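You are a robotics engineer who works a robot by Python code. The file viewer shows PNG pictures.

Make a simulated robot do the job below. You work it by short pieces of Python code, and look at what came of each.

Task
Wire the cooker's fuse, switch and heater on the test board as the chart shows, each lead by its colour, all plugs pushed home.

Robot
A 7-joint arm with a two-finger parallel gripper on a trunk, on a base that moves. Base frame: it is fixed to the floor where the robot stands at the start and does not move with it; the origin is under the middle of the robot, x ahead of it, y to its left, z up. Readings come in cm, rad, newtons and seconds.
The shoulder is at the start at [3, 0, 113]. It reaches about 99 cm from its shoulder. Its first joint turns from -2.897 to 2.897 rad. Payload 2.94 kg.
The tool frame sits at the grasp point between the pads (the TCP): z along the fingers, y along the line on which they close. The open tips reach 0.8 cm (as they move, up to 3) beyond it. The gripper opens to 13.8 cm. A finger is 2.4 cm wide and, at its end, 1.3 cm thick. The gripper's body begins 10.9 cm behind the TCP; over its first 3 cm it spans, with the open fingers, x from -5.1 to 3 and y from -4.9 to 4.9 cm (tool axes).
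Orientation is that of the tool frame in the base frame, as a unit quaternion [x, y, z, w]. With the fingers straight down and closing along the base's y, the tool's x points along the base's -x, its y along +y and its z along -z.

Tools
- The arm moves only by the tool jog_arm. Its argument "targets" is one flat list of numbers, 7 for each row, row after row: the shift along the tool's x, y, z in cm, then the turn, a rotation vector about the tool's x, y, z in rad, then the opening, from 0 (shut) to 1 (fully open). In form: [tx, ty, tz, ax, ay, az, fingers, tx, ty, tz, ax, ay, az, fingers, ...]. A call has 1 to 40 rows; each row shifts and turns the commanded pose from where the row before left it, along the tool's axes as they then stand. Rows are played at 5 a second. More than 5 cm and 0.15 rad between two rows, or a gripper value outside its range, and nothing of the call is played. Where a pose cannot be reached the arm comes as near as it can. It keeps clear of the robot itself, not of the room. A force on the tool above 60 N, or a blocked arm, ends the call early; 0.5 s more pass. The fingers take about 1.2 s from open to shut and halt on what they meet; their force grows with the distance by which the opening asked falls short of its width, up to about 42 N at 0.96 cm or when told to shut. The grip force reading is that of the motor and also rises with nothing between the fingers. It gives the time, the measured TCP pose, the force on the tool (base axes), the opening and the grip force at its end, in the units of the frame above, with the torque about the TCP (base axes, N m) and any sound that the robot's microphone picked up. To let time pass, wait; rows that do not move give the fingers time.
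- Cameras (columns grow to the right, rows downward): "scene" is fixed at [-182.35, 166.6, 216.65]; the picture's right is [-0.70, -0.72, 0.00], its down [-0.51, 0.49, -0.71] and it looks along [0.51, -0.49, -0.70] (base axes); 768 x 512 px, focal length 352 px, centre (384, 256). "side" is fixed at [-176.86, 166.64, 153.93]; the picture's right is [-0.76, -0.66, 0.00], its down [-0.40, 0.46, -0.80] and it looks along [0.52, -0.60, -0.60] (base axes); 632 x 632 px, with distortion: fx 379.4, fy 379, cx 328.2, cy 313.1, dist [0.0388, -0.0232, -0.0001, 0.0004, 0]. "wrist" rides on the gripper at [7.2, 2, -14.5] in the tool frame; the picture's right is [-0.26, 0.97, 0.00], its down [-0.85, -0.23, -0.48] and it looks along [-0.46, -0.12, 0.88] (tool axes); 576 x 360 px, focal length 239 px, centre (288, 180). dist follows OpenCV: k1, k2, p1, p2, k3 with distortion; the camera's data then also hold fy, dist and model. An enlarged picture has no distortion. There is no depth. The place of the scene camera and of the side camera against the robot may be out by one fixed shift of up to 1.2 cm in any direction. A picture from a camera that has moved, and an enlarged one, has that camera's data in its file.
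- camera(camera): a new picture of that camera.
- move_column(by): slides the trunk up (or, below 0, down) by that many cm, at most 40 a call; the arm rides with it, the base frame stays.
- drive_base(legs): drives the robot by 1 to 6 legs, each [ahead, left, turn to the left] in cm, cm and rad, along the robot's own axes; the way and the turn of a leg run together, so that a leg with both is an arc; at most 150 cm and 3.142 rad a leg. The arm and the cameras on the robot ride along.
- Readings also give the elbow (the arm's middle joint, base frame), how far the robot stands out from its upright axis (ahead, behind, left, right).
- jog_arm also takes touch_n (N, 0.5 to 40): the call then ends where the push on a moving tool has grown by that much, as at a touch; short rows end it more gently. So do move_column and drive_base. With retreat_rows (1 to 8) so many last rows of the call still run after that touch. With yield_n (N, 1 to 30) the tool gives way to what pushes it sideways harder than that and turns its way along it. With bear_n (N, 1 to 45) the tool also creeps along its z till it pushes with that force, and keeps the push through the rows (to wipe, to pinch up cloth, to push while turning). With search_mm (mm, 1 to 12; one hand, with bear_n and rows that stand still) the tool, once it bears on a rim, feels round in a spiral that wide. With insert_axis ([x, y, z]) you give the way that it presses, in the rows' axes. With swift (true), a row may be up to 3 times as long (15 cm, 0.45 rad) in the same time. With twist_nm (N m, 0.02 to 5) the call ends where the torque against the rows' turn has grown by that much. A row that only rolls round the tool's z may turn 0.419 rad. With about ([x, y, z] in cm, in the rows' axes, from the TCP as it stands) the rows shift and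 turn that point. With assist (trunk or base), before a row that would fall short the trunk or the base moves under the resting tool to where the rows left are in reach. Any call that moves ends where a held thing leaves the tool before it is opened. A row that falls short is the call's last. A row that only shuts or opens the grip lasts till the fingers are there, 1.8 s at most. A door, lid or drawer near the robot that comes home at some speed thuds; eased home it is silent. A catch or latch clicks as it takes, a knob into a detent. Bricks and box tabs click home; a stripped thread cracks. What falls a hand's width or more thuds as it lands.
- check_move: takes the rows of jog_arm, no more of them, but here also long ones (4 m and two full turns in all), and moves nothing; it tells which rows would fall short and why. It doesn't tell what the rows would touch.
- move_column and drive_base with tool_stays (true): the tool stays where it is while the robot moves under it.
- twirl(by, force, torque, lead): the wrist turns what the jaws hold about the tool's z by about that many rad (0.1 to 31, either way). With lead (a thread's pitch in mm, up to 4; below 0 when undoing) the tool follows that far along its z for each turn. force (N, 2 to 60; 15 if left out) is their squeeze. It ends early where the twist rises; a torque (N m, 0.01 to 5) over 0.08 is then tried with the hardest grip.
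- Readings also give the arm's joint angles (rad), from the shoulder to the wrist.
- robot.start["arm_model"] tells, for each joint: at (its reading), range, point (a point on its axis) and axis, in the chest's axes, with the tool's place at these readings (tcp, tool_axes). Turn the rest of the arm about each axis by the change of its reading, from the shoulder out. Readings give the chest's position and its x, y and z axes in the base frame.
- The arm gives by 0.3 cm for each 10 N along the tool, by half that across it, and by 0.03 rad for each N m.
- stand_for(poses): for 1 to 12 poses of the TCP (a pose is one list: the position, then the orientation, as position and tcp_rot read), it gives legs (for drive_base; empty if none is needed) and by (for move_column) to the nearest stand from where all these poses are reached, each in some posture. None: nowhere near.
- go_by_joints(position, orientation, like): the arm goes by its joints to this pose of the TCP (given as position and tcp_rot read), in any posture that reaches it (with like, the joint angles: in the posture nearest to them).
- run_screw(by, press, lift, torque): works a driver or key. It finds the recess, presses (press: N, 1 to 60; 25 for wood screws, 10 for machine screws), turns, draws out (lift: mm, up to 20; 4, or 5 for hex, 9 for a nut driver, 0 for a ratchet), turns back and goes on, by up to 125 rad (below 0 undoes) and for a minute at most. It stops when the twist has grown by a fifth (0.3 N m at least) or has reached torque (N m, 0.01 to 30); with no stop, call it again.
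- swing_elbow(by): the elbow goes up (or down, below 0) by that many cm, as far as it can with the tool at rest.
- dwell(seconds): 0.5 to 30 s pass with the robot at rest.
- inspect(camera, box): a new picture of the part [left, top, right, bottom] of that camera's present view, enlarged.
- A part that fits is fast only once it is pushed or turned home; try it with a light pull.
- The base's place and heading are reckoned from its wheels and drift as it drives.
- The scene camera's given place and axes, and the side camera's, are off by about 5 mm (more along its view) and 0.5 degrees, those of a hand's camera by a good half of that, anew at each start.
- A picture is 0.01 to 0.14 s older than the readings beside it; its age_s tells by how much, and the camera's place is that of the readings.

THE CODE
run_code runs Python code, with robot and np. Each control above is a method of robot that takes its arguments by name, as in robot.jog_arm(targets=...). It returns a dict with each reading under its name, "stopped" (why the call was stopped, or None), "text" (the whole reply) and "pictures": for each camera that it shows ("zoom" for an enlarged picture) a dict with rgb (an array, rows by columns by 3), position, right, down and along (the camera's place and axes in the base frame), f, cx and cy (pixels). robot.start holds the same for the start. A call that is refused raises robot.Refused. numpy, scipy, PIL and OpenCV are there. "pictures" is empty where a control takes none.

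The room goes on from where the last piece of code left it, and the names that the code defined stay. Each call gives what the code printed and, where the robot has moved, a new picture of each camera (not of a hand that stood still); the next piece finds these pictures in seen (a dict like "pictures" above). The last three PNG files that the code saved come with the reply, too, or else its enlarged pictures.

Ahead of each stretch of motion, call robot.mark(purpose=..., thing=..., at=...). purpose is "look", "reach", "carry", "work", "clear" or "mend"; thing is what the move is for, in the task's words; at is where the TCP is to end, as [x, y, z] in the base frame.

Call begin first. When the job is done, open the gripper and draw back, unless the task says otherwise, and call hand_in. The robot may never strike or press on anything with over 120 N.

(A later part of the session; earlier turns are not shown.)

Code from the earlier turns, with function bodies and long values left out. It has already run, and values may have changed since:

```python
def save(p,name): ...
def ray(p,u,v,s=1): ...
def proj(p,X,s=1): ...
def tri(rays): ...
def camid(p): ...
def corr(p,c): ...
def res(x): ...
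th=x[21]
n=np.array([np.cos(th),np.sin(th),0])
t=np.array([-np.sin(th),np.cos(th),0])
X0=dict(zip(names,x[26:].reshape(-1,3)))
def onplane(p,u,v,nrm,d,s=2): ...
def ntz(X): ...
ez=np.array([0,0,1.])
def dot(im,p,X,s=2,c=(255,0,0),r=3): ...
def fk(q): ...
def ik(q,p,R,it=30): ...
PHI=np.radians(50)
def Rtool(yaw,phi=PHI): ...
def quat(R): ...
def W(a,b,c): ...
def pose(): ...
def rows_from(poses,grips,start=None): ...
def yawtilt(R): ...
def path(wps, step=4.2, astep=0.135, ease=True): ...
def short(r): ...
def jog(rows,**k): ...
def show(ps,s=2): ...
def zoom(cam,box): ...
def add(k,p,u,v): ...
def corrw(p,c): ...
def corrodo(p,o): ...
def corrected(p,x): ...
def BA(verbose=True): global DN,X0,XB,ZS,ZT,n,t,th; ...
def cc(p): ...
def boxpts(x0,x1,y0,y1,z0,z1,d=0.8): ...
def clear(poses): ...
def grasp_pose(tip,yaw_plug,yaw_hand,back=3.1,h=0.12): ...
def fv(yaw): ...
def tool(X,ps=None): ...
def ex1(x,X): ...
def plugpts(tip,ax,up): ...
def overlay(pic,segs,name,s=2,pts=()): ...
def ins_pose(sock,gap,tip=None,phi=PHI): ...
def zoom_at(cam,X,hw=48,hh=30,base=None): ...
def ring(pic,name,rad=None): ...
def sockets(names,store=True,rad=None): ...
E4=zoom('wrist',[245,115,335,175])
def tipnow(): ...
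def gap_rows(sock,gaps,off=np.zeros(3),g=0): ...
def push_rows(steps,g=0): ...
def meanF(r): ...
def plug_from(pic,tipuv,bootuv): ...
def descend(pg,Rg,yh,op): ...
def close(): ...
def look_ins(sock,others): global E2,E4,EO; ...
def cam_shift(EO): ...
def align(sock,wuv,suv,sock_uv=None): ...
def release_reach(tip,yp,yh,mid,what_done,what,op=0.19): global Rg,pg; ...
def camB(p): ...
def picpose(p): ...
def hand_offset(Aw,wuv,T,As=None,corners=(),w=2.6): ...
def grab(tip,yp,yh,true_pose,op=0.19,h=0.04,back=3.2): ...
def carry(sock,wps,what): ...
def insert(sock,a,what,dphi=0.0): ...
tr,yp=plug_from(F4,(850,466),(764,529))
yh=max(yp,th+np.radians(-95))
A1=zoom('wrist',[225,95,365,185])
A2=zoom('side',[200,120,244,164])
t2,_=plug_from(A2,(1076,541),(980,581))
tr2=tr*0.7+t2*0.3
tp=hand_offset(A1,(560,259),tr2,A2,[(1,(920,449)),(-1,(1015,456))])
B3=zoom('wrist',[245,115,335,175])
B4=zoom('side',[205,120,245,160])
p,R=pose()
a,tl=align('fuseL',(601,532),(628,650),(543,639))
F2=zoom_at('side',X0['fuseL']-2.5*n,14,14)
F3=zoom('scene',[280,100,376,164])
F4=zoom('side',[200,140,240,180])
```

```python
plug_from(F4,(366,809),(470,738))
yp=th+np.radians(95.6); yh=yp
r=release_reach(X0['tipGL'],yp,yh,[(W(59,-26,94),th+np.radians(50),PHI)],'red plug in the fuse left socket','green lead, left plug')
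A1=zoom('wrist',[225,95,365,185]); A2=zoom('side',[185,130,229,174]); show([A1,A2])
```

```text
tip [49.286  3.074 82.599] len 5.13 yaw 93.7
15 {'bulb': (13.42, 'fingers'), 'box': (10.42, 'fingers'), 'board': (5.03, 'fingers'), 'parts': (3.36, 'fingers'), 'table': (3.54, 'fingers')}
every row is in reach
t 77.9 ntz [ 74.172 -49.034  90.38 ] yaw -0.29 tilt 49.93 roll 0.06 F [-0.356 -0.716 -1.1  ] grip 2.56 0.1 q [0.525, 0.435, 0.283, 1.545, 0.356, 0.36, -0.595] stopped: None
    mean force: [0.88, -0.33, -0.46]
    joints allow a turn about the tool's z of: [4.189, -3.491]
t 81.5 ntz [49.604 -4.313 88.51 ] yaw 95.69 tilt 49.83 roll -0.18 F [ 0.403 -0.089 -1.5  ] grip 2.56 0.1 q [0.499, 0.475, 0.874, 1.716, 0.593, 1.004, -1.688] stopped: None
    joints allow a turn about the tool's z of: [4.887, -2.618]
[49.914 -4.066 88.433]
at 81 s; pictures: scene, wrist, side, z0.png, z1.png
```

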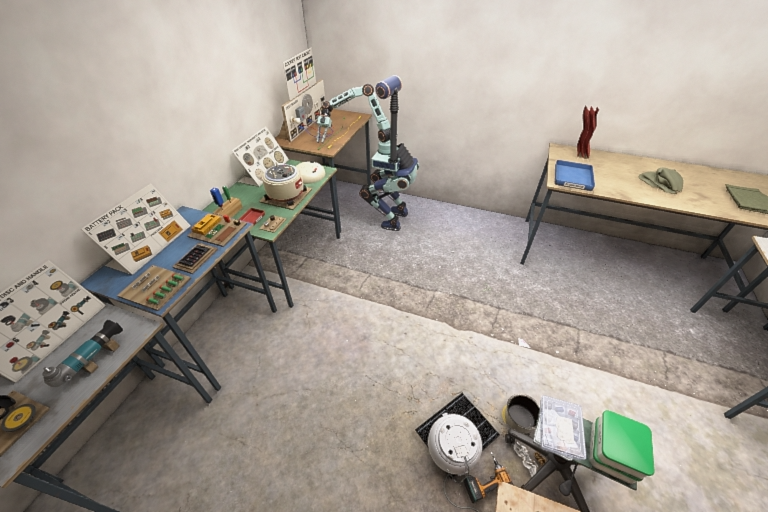

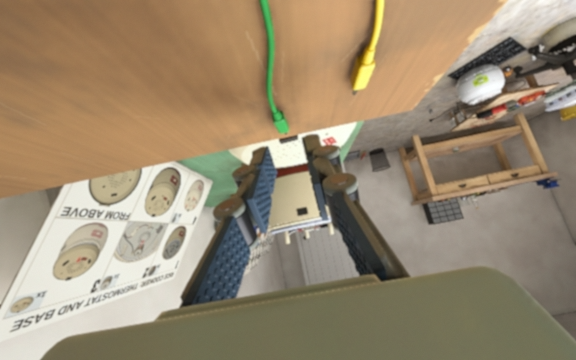

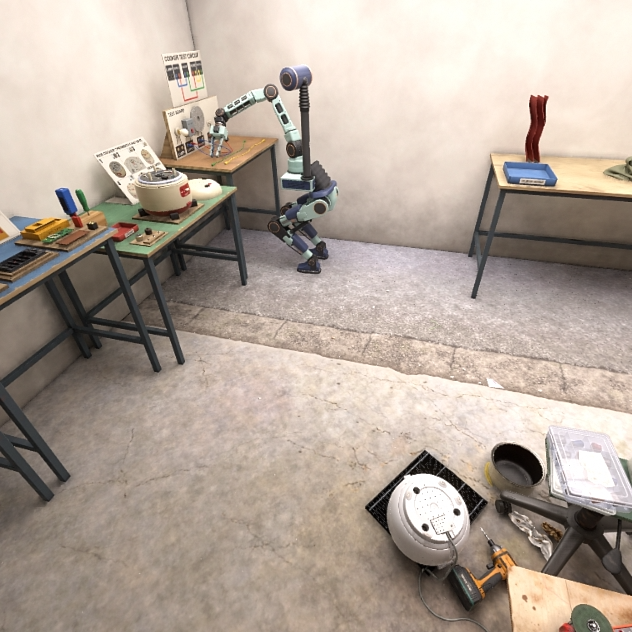

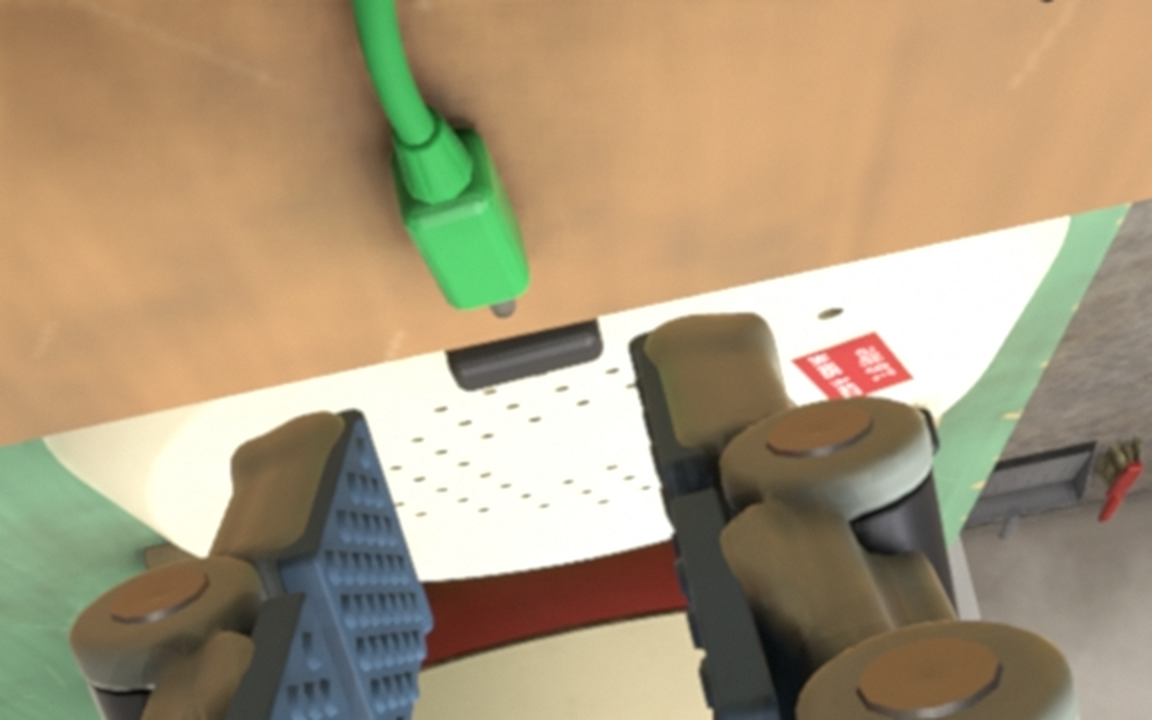

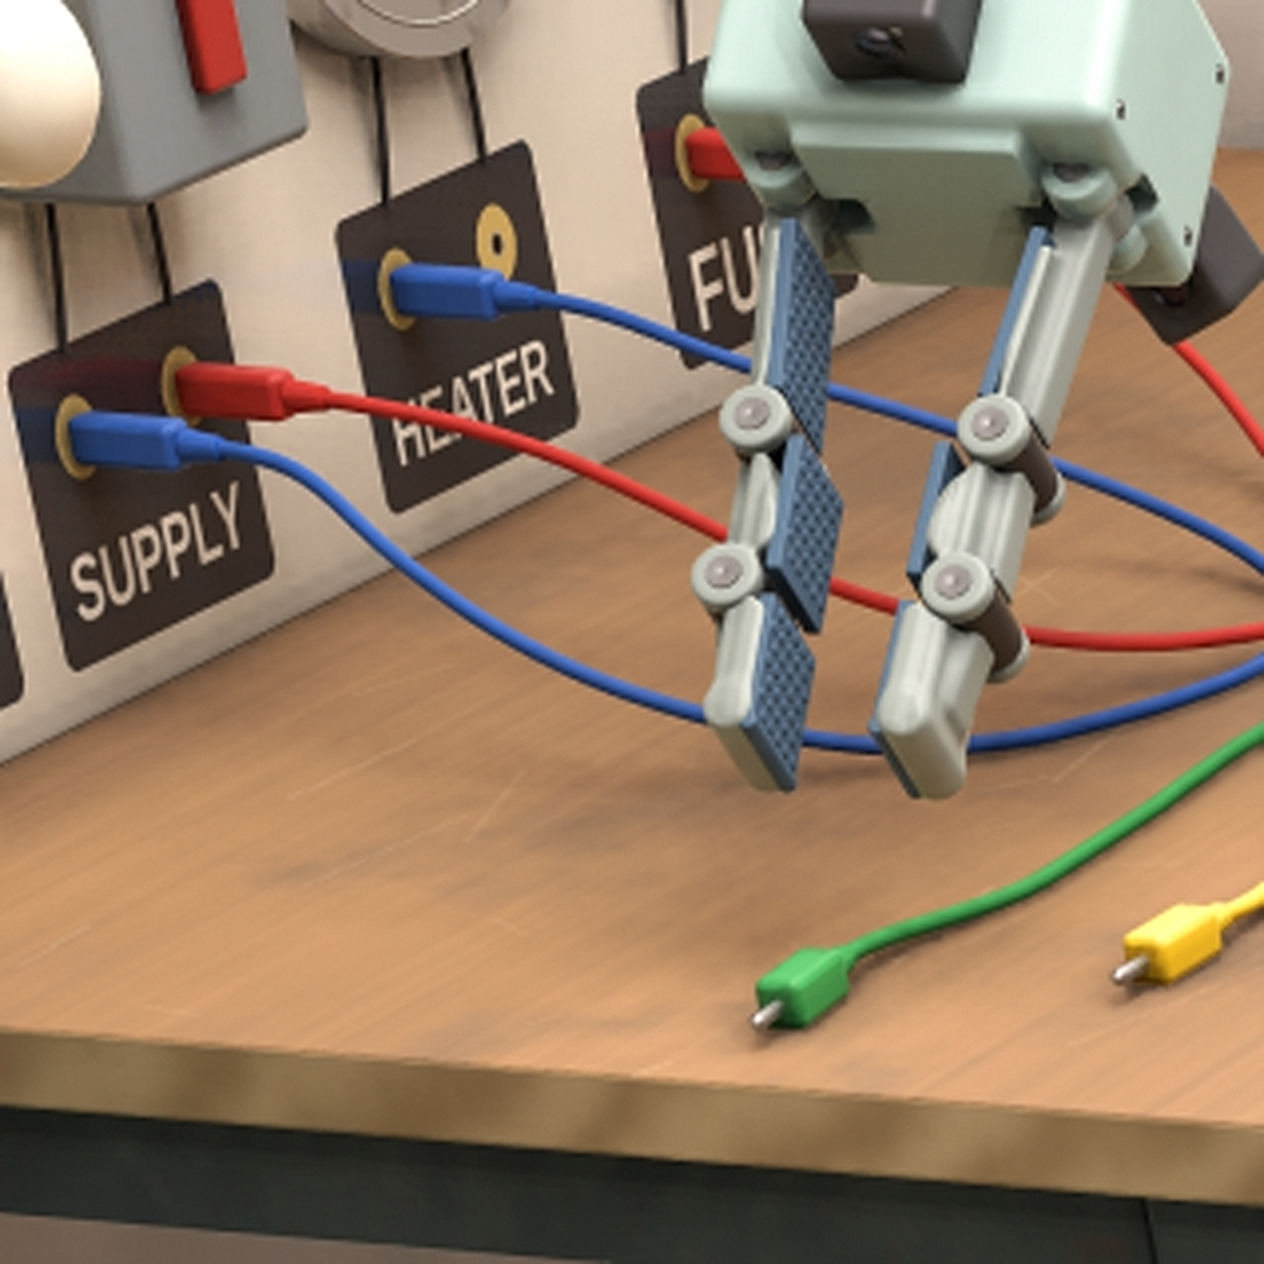

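```python
plug_from(A1,(503,305),(414,133))
tp=hand_offset(A1,(503,305),X0['tipGL'],A2,[(-1,(794,792)),(1,(916,799))])
r=grab(X0['tipGL'],yp,yh,tp,h=0.08); PG=pose()
B3=zoom('wrist',[245,115,335,175]); show([B3])
```

```text
tip [49.215  2.784 82.599] len 4.86 yaw 96.3
offset [0.012 0.023 0.113] res [ 0.244 -0.037  2.257  0.527 -1.997 -0.257] pic-vs-reading [-0.184 -0.047 -0.023]
t 84.1 ntz [49.84  -1.527 85.07 ] yaw 95.75 tilt 50.1 roll 0.08 F [-0.583  0.625  0.3  ] grip 2.59 0.1 q [0.417, 0.553, 0.859, 1.73, 0.576, 0.895, -1.691] stopped: None
    joints allow a turn about the tool's z of: [4.887, -2.443]
t 85.2 ntz [49.84  -1.527 85.07 ] yaw 95.75 tilt 50.1 roll 0.08 F [-0.179  0.313 -0.4  ] grip 1.11 41.6 q [0.417, 0.553, 0.859, 1.731, 0.576, 0.895, -1.691] stopped: None
    mean force: [0.09, -0.09, 0.2]
    joints allow a turn about the tool's z of: [4.887, -2.443]
at 85 s; pictures: scene, wrist, side, z0.png
```

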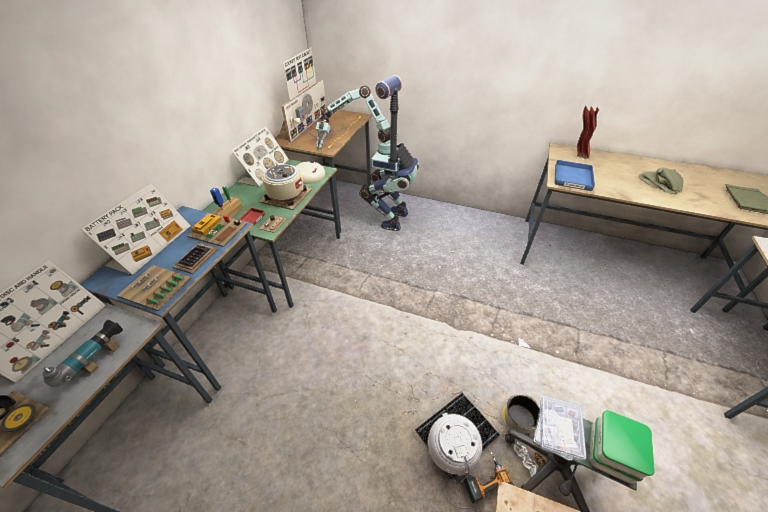

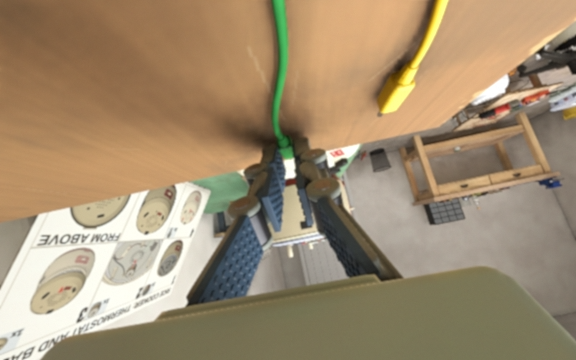

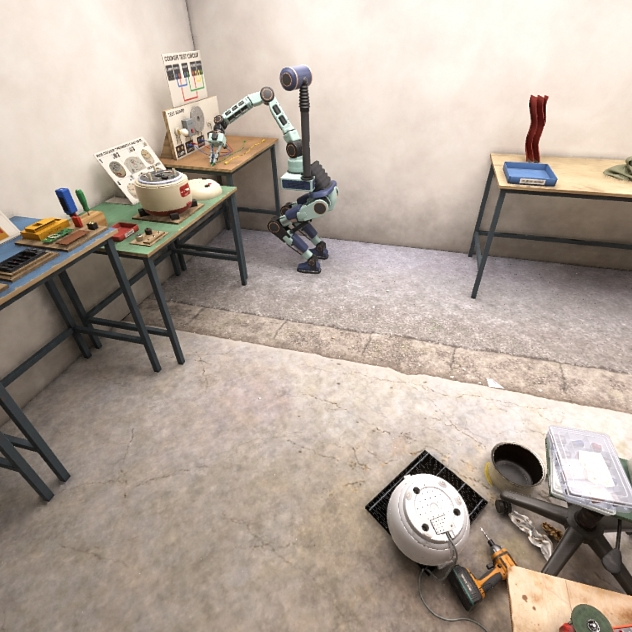

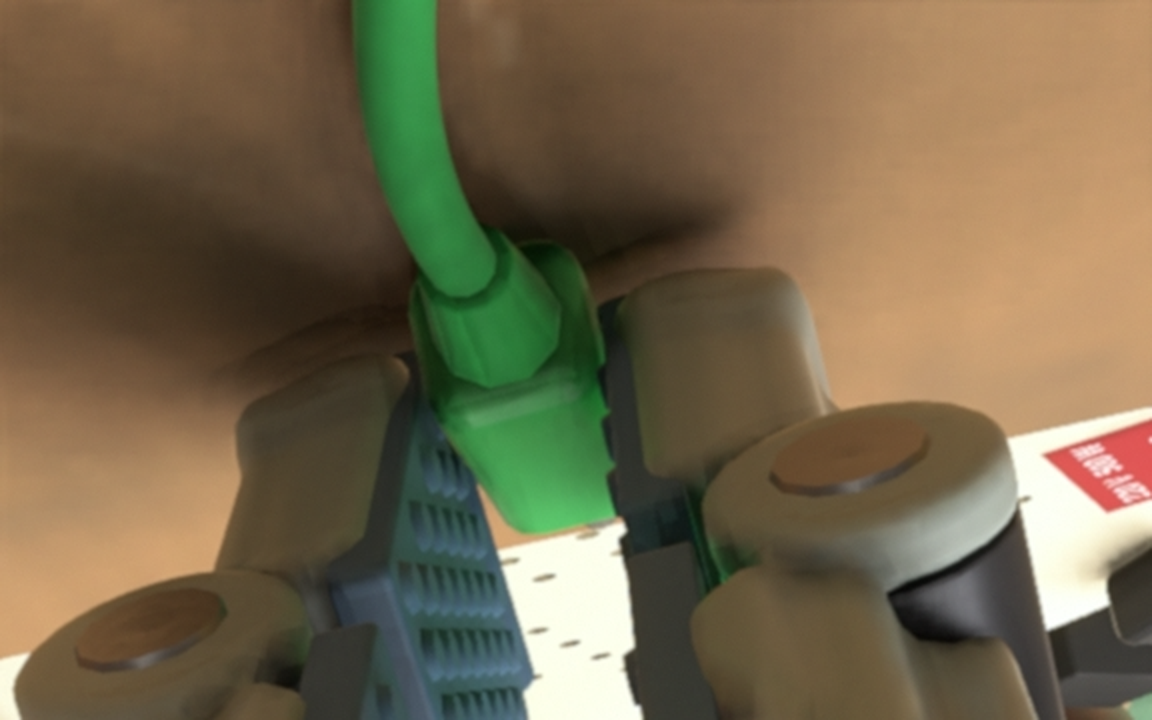

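```python
TIP=np.array([-1.15,-0.05,5.1])
p,R=pose()
r=carry('heatR',[(p+3.5*ez-1.5*t+0.8*n,th+np.radians(90),PHI),(W(57,-18,93),th+np.radians(52),PHI),(W(63.5,-34,92.5),th+np.radians(14),PHI)],'green lead, left plug, to the heater right socket')
look_ins('heatR',['fuseR','swL'])
```

```text
16 {'bulb': (12.09, 'fingers'), 'box': (9.71, 'fingers'), 'board': (3.61, 'fingers'), 'parts': (4.1, 'knuckles'), 'table': (4.28, 'fingers')}
every row is in reach
t 88.9 ntz [ 70.991 -38.615  90.26 ] yaw -0.07 tilt 50.0 roll -0.32 F [-1.074  0.535 -0.8  ] grip 1.11 41.7 q [0.297, 0.29, 0.209, 1.754, 0.133, 0.239, -0.239] stopped: None
    joints allow a turn about the tool's z of: [4.014, -3.84]
[ 71.118 -38.954  90.412]
heatR dt,dz,r [0.011 0.002 1.   ] n 36 err 0.018
fuseR dt,dz,r [0.02  0.015 1.   ] n 72 err 0.005
swL dt,dz,r [-0.007  0.024  1.   ] n 72 err 0.006
at 89 s; pictures: scene, wrist, side, z0.png, z1.png
```

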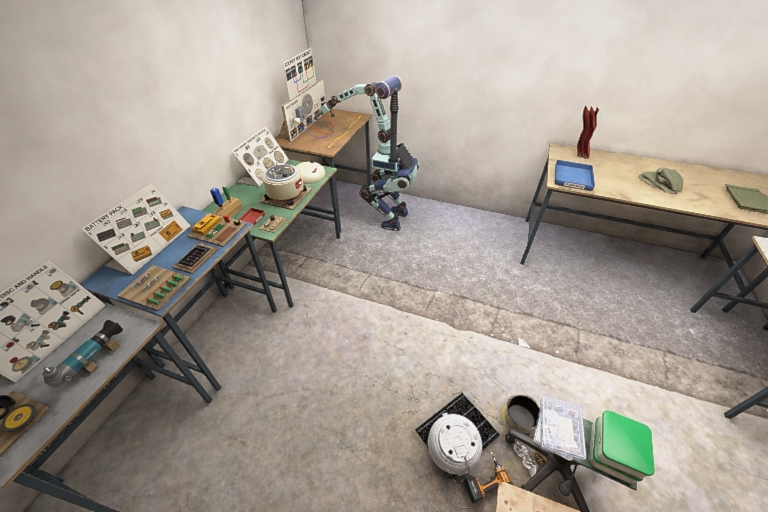

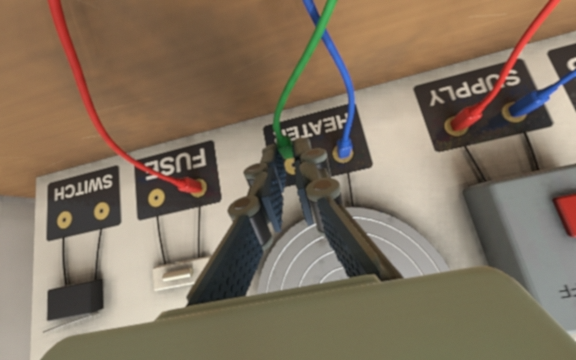

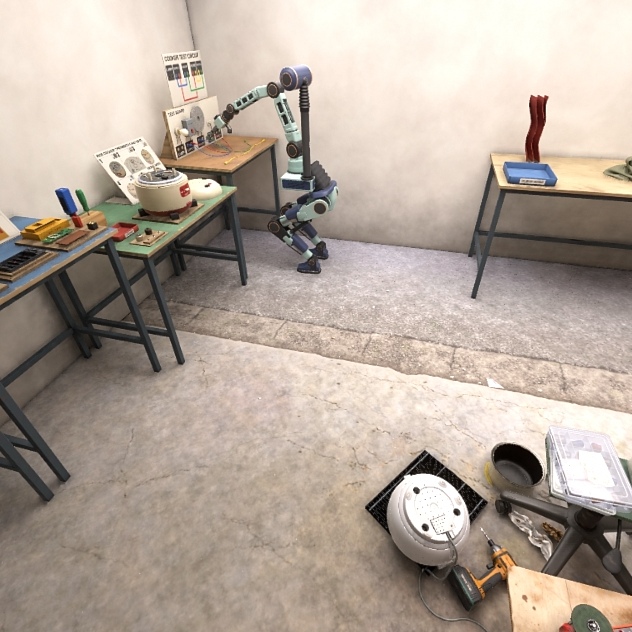

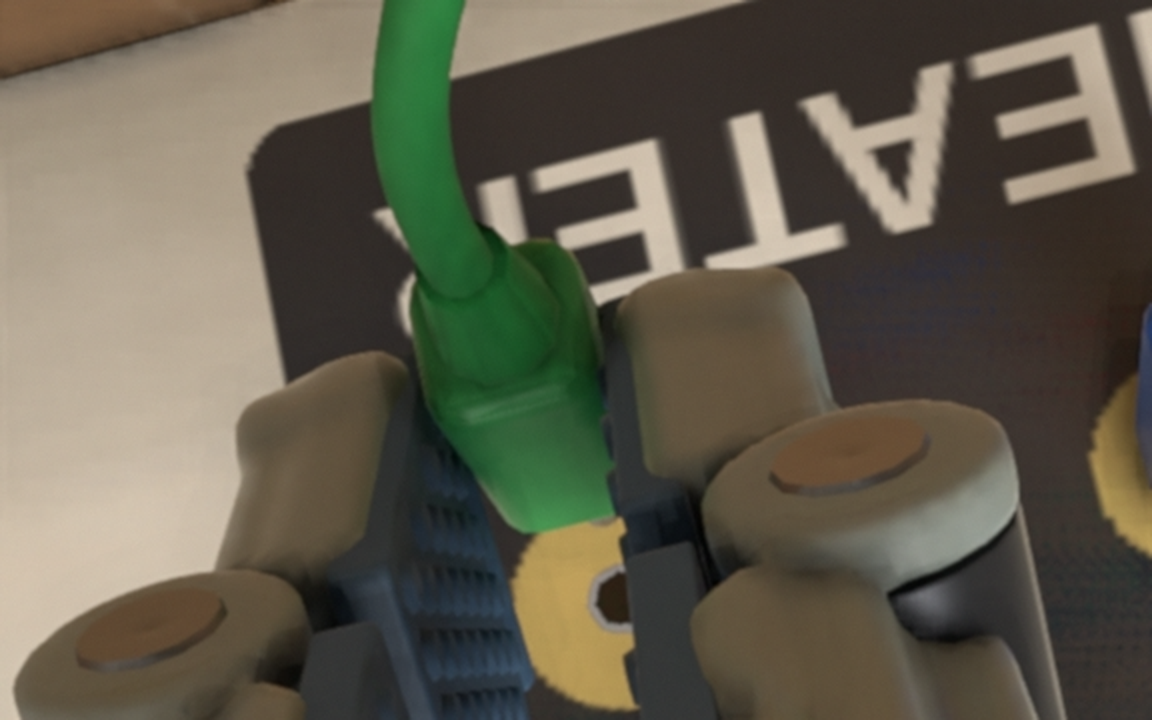

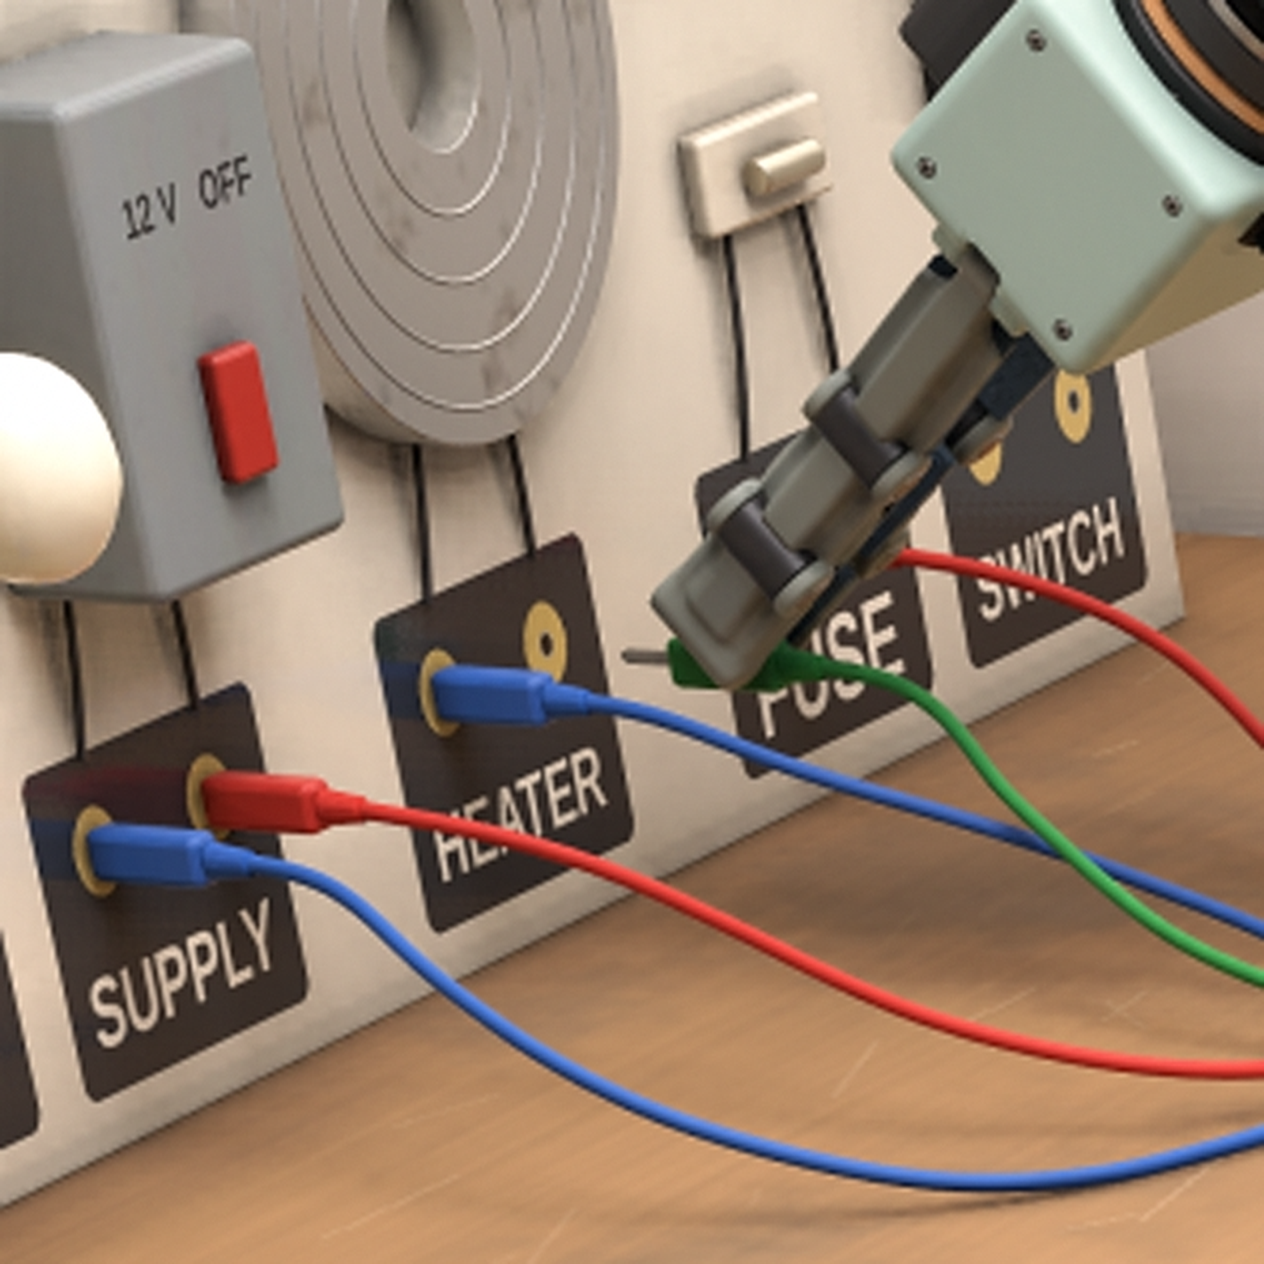

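```python
print(proj(cc(E4),X0['heatR']+t*EO['heatR'][0][0]+ez*EO['heatR'][0][1],2))
a,tl=align('heatR',(599,511),(622,655),(546,642))
ok=insert('heatR',a,'green plug into the heater right socket')
F2=zoom_at('side',X0['heatR']-2.5*n,14,14); F3=zoom('scene',[280,100,376,164]); F4=zoom('scene',[330,106,366,130]); show([F2,F3,F4])
```

```text
[623.709 599.447]
side bias [-0.687  2.403]
shift [ 0.011 -0.016 -0.018] tip in tool [-1.223 -0.208  5.176] miss [0.01, 0.01] to go [ 2.011 -0.145  0.16 ]
t 90.7 ntz [ 73.419 -38.897  90.42 ] yaw 0.23 tilt 50.03 roll -0.21 F [-2.285  2.142  1.3  ] grip 1.11 41.7 q [0.278, 0.353, 0.192, 1.66, 0.117, 0.271, -0.229] stopped: None
    joints allow a turn about the tool's z of: [4.014, -3.84]
t 93.0 ntz [ 74.519 -38.819  90.31 ] yaw 0.2 tilt 49.05 roll -0.09 F [-18.831   1.888   0.8  ] grip 1.11 42.2 q [0.244, 0.389, 0.162, 1.595, 0.096, 0.314, -0.201] stopped: None
    joints allow a turn about the tool's z of: [4.014, -3.665]
    heard: snap
depth 1.52
t 94.1 ntz [ 74.448 -38.873  90.45 ] yaw 0.04 tilt 50.2 roll -0.15 F [ 5.497  1.844 -0.8  ] grip 1.11 41.7 q [0.258, 0.375, 0.178, 1.625, 0.106, 0.274, -0.215] stopped: None
    mean force: [3.34, 2.87, -0.9]
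    joints allow a turn about the tool's z of: [4.014, -3.84]
pull [ 4.269  1.081 -0.9  ] moved [-0.071 -0.054  0.14 ] depth 1.45
at 94 s; pictures: scene, wrist, side, z0.png, z1.png, z2.png
```

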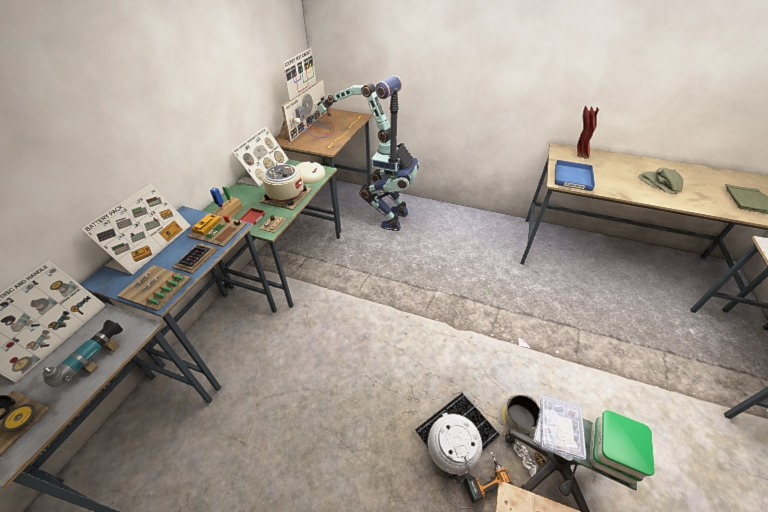

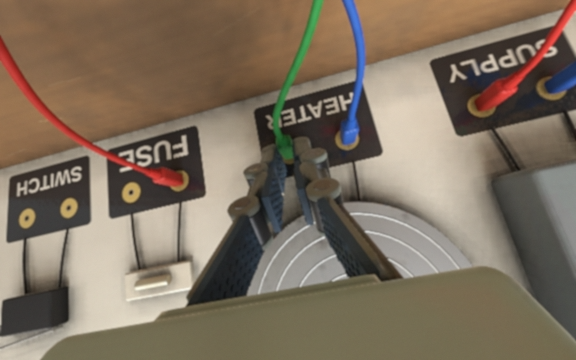

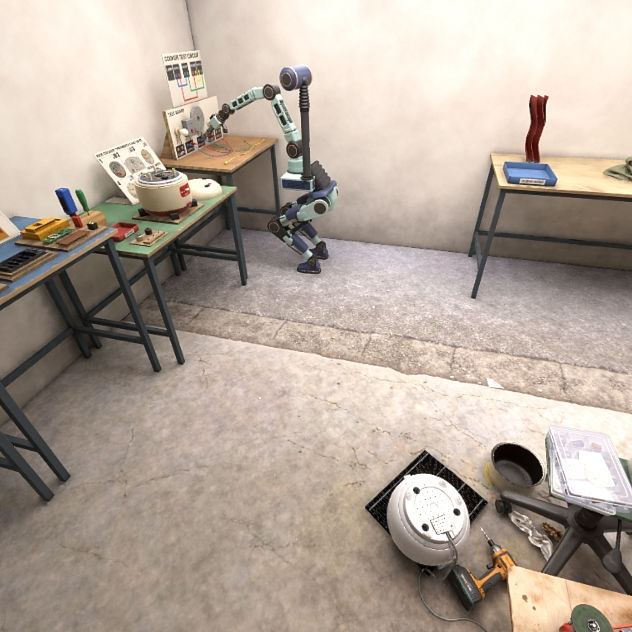

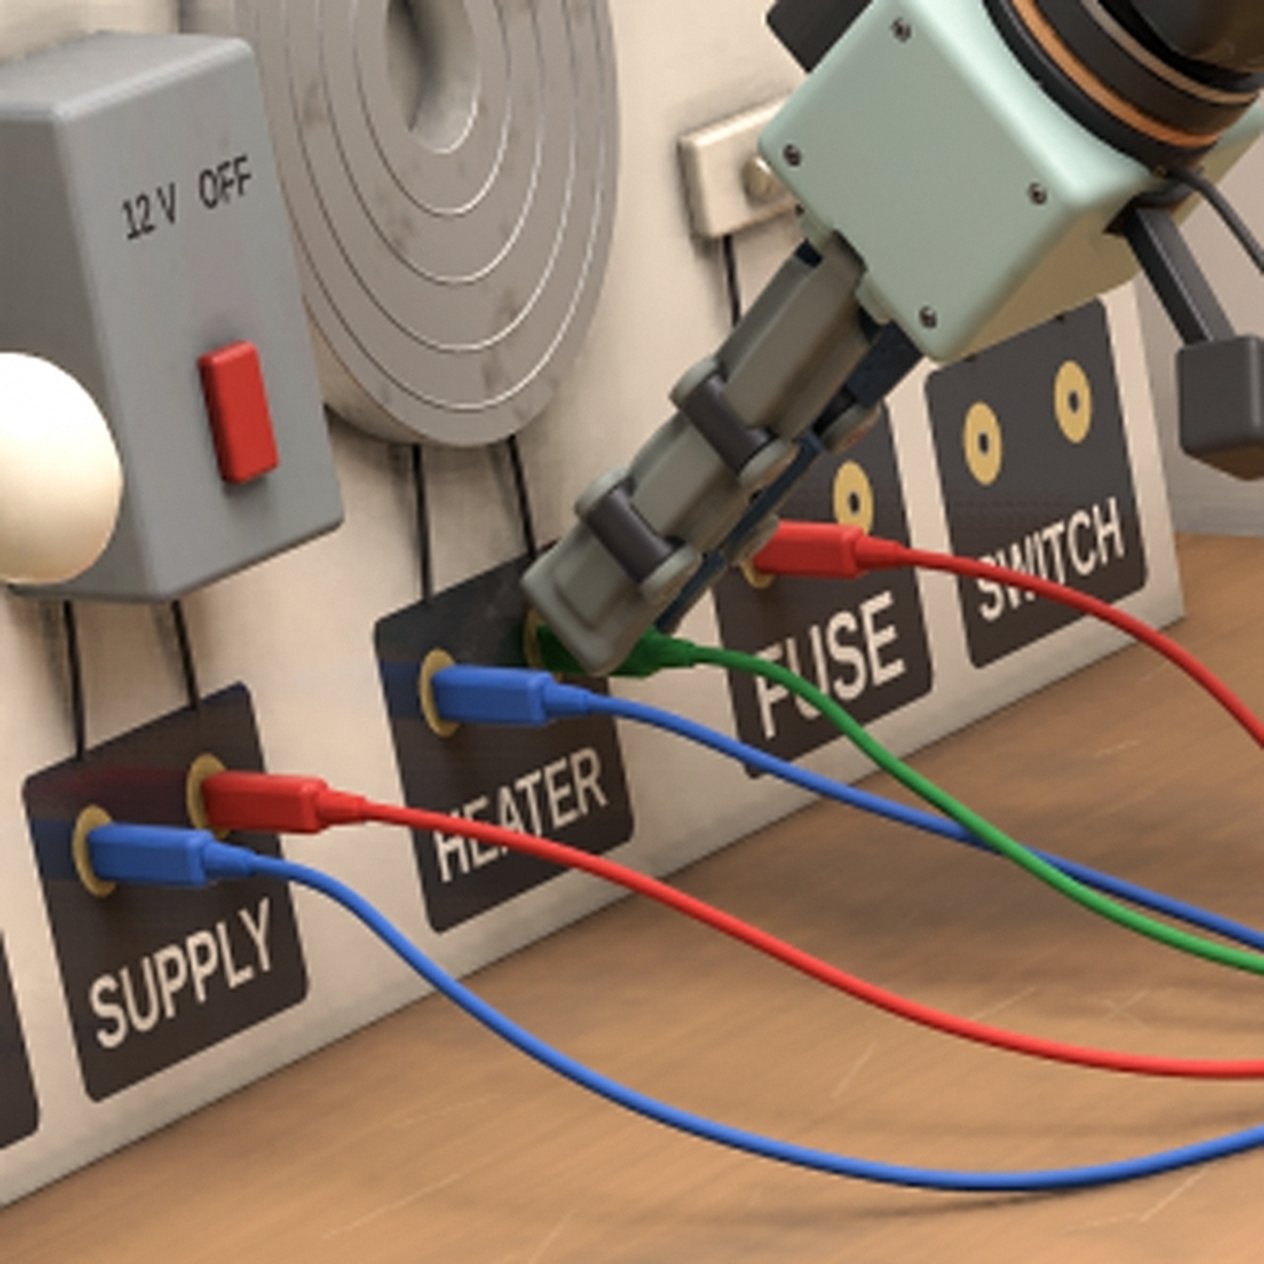

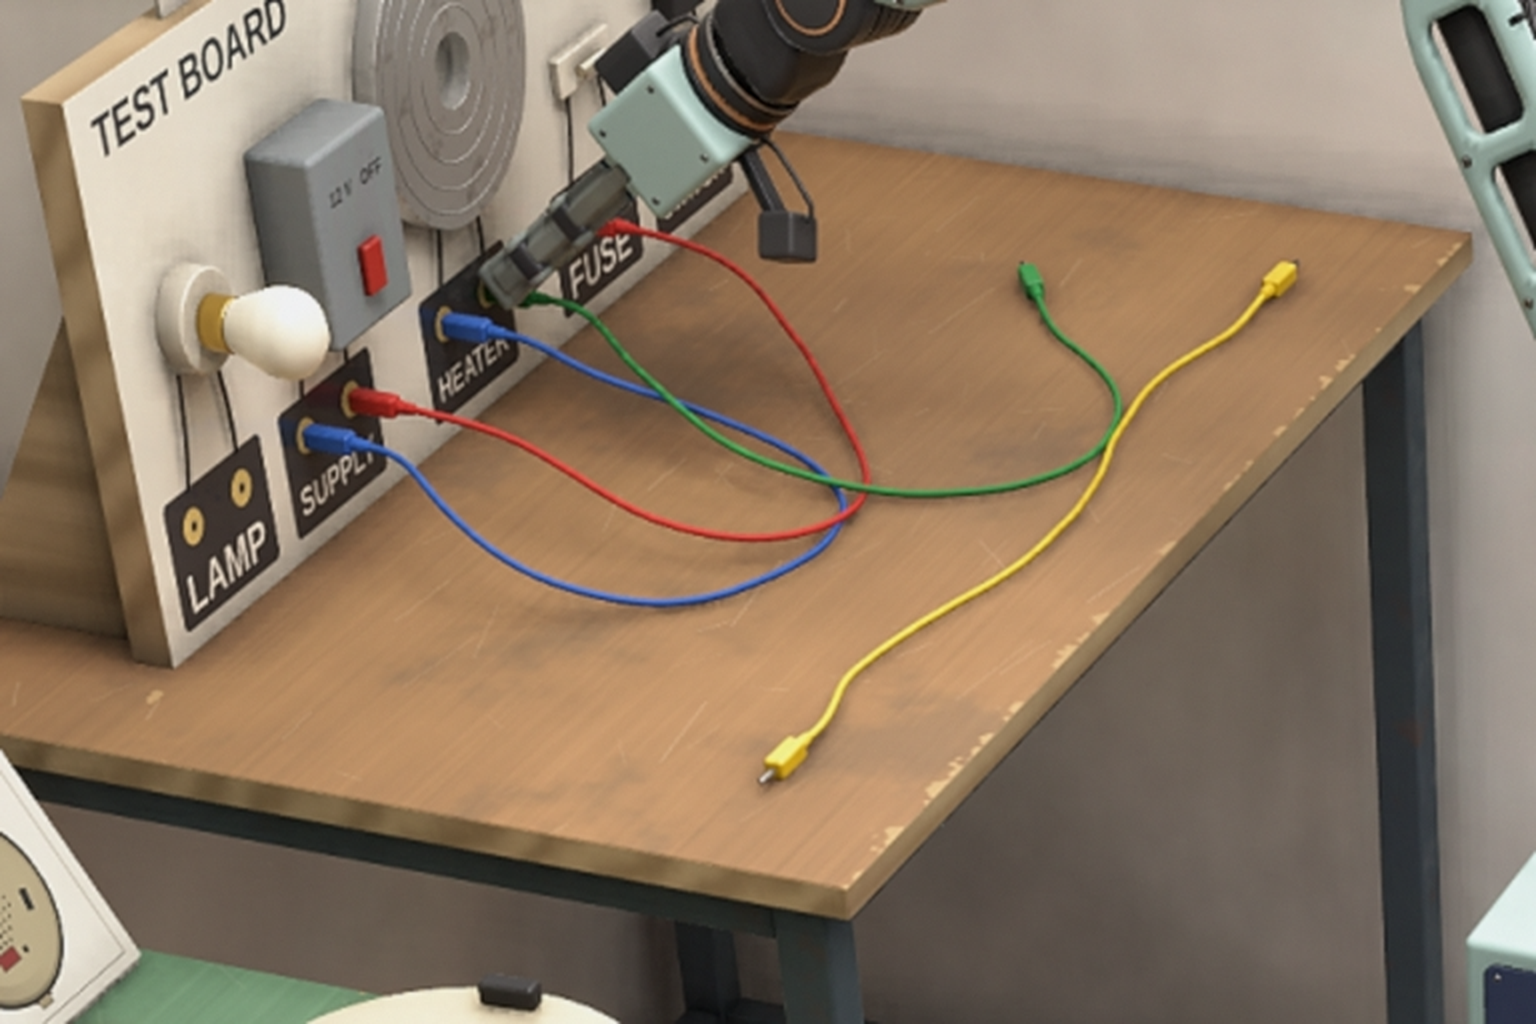

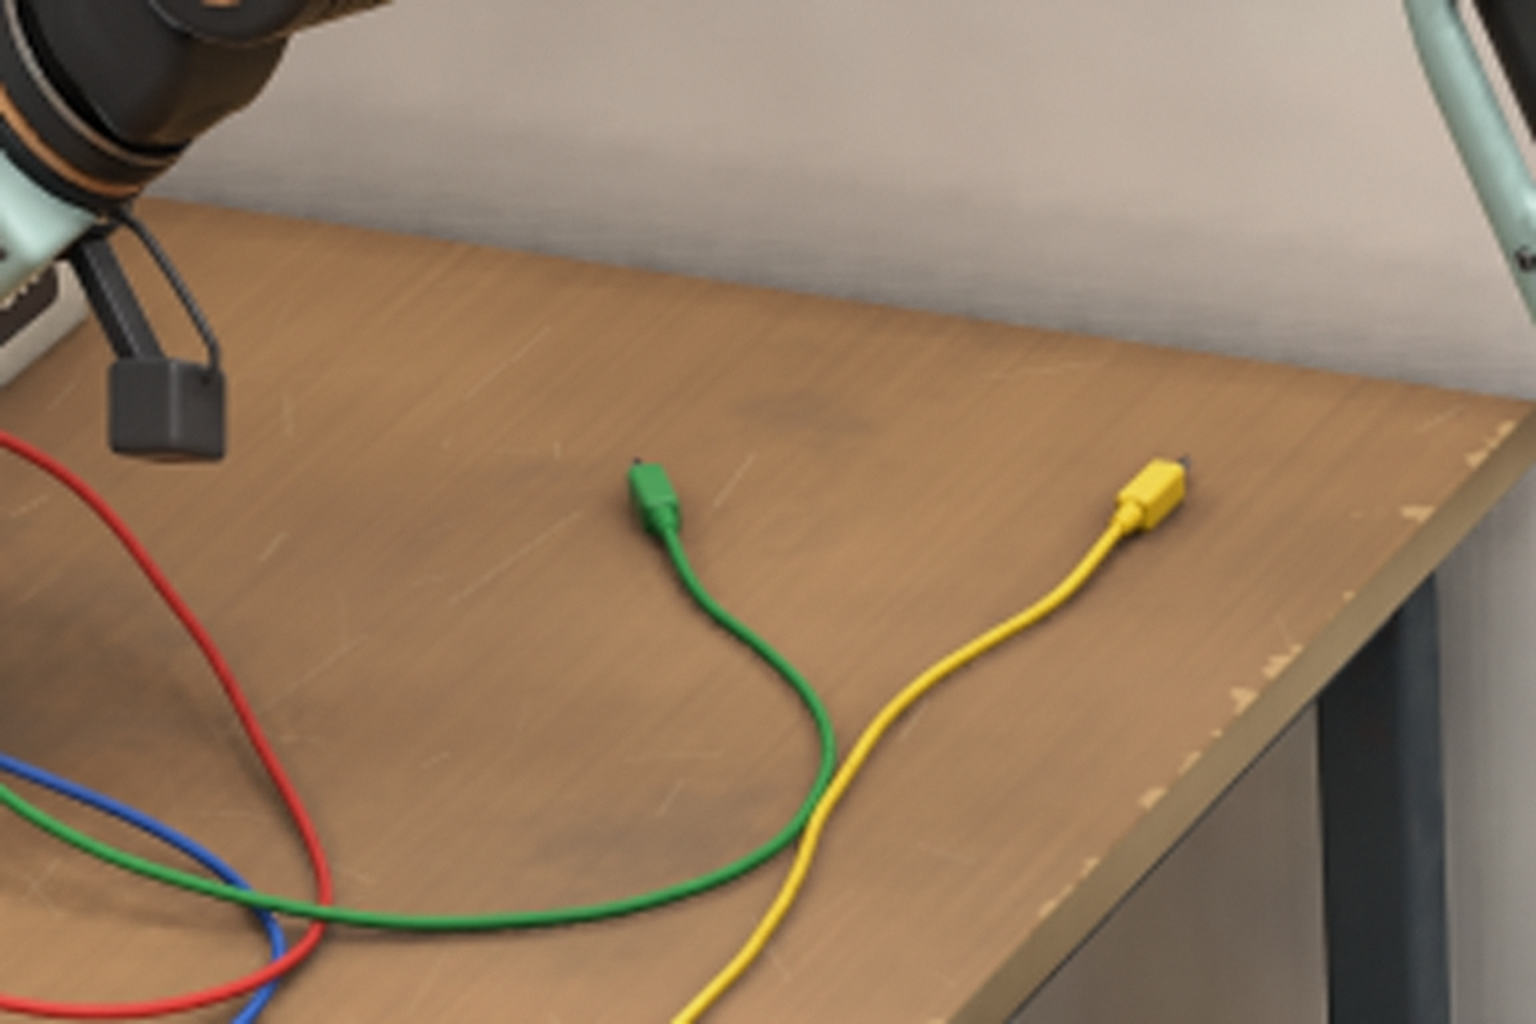

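```python
tg,yp=plug_from(F4,(636,461),(668,533))
F5=zoom('side',[228,125,258,155])
yh=yp
r=release_reach(tg,yp,yh,[(W(63,-48.5,93),th+np.radians(-28),PHI)],'green plug in the heater right socket','green lead, right plug')
A1=zoom('wrist',[225,95,365,185]); A2=zoom('side',[215,120,259,164]); show([A1,A2])
```

```text
tip [ 57.254 -64.347  82.599] len 5.24 yaw -55.3
10 {'bulb': (24.16, 'body'), 'box': (11.33, 'knuckles'), 'board': (4.6, 'fingers'), 'parts': (3.04, 'fingers'), 'table': (3.54, 'fingers')}
every row is in reach
t 95.3 ntz [ 74.372 -38.824  90.36 ] yaw 0.19 tilt 50.21 roll -0.1 F [-0.671  0.222  1.4  ] grip 2.56 0.1 q [0.262, 0.375, 0.18, 1.628, 0.108, 0.272, -0.216] stopped: None
    mean force: [-0.05, 0.42, 0.14]
    joints allow a turn about the tool's z of: [4.014, -3.665]
t 97.7 ntz [ 52.839 -58.501  88.18 ] yaw -55.37 tilt 49.66 roll 0.11 F [ 0.268  0.09  -0.6  ] grip 2.56 0.0 q [-0.309, 0.105, -0.567, 2.07, -1.091, 0.543, 1.576] stopped: None
    joints allow a turn about the tool's z of: [1.396, -4.538]
[ 53.168 -58.452  88.433]
at 98 s; pictures: scene, wrist, side, z0.png, z1.png
```

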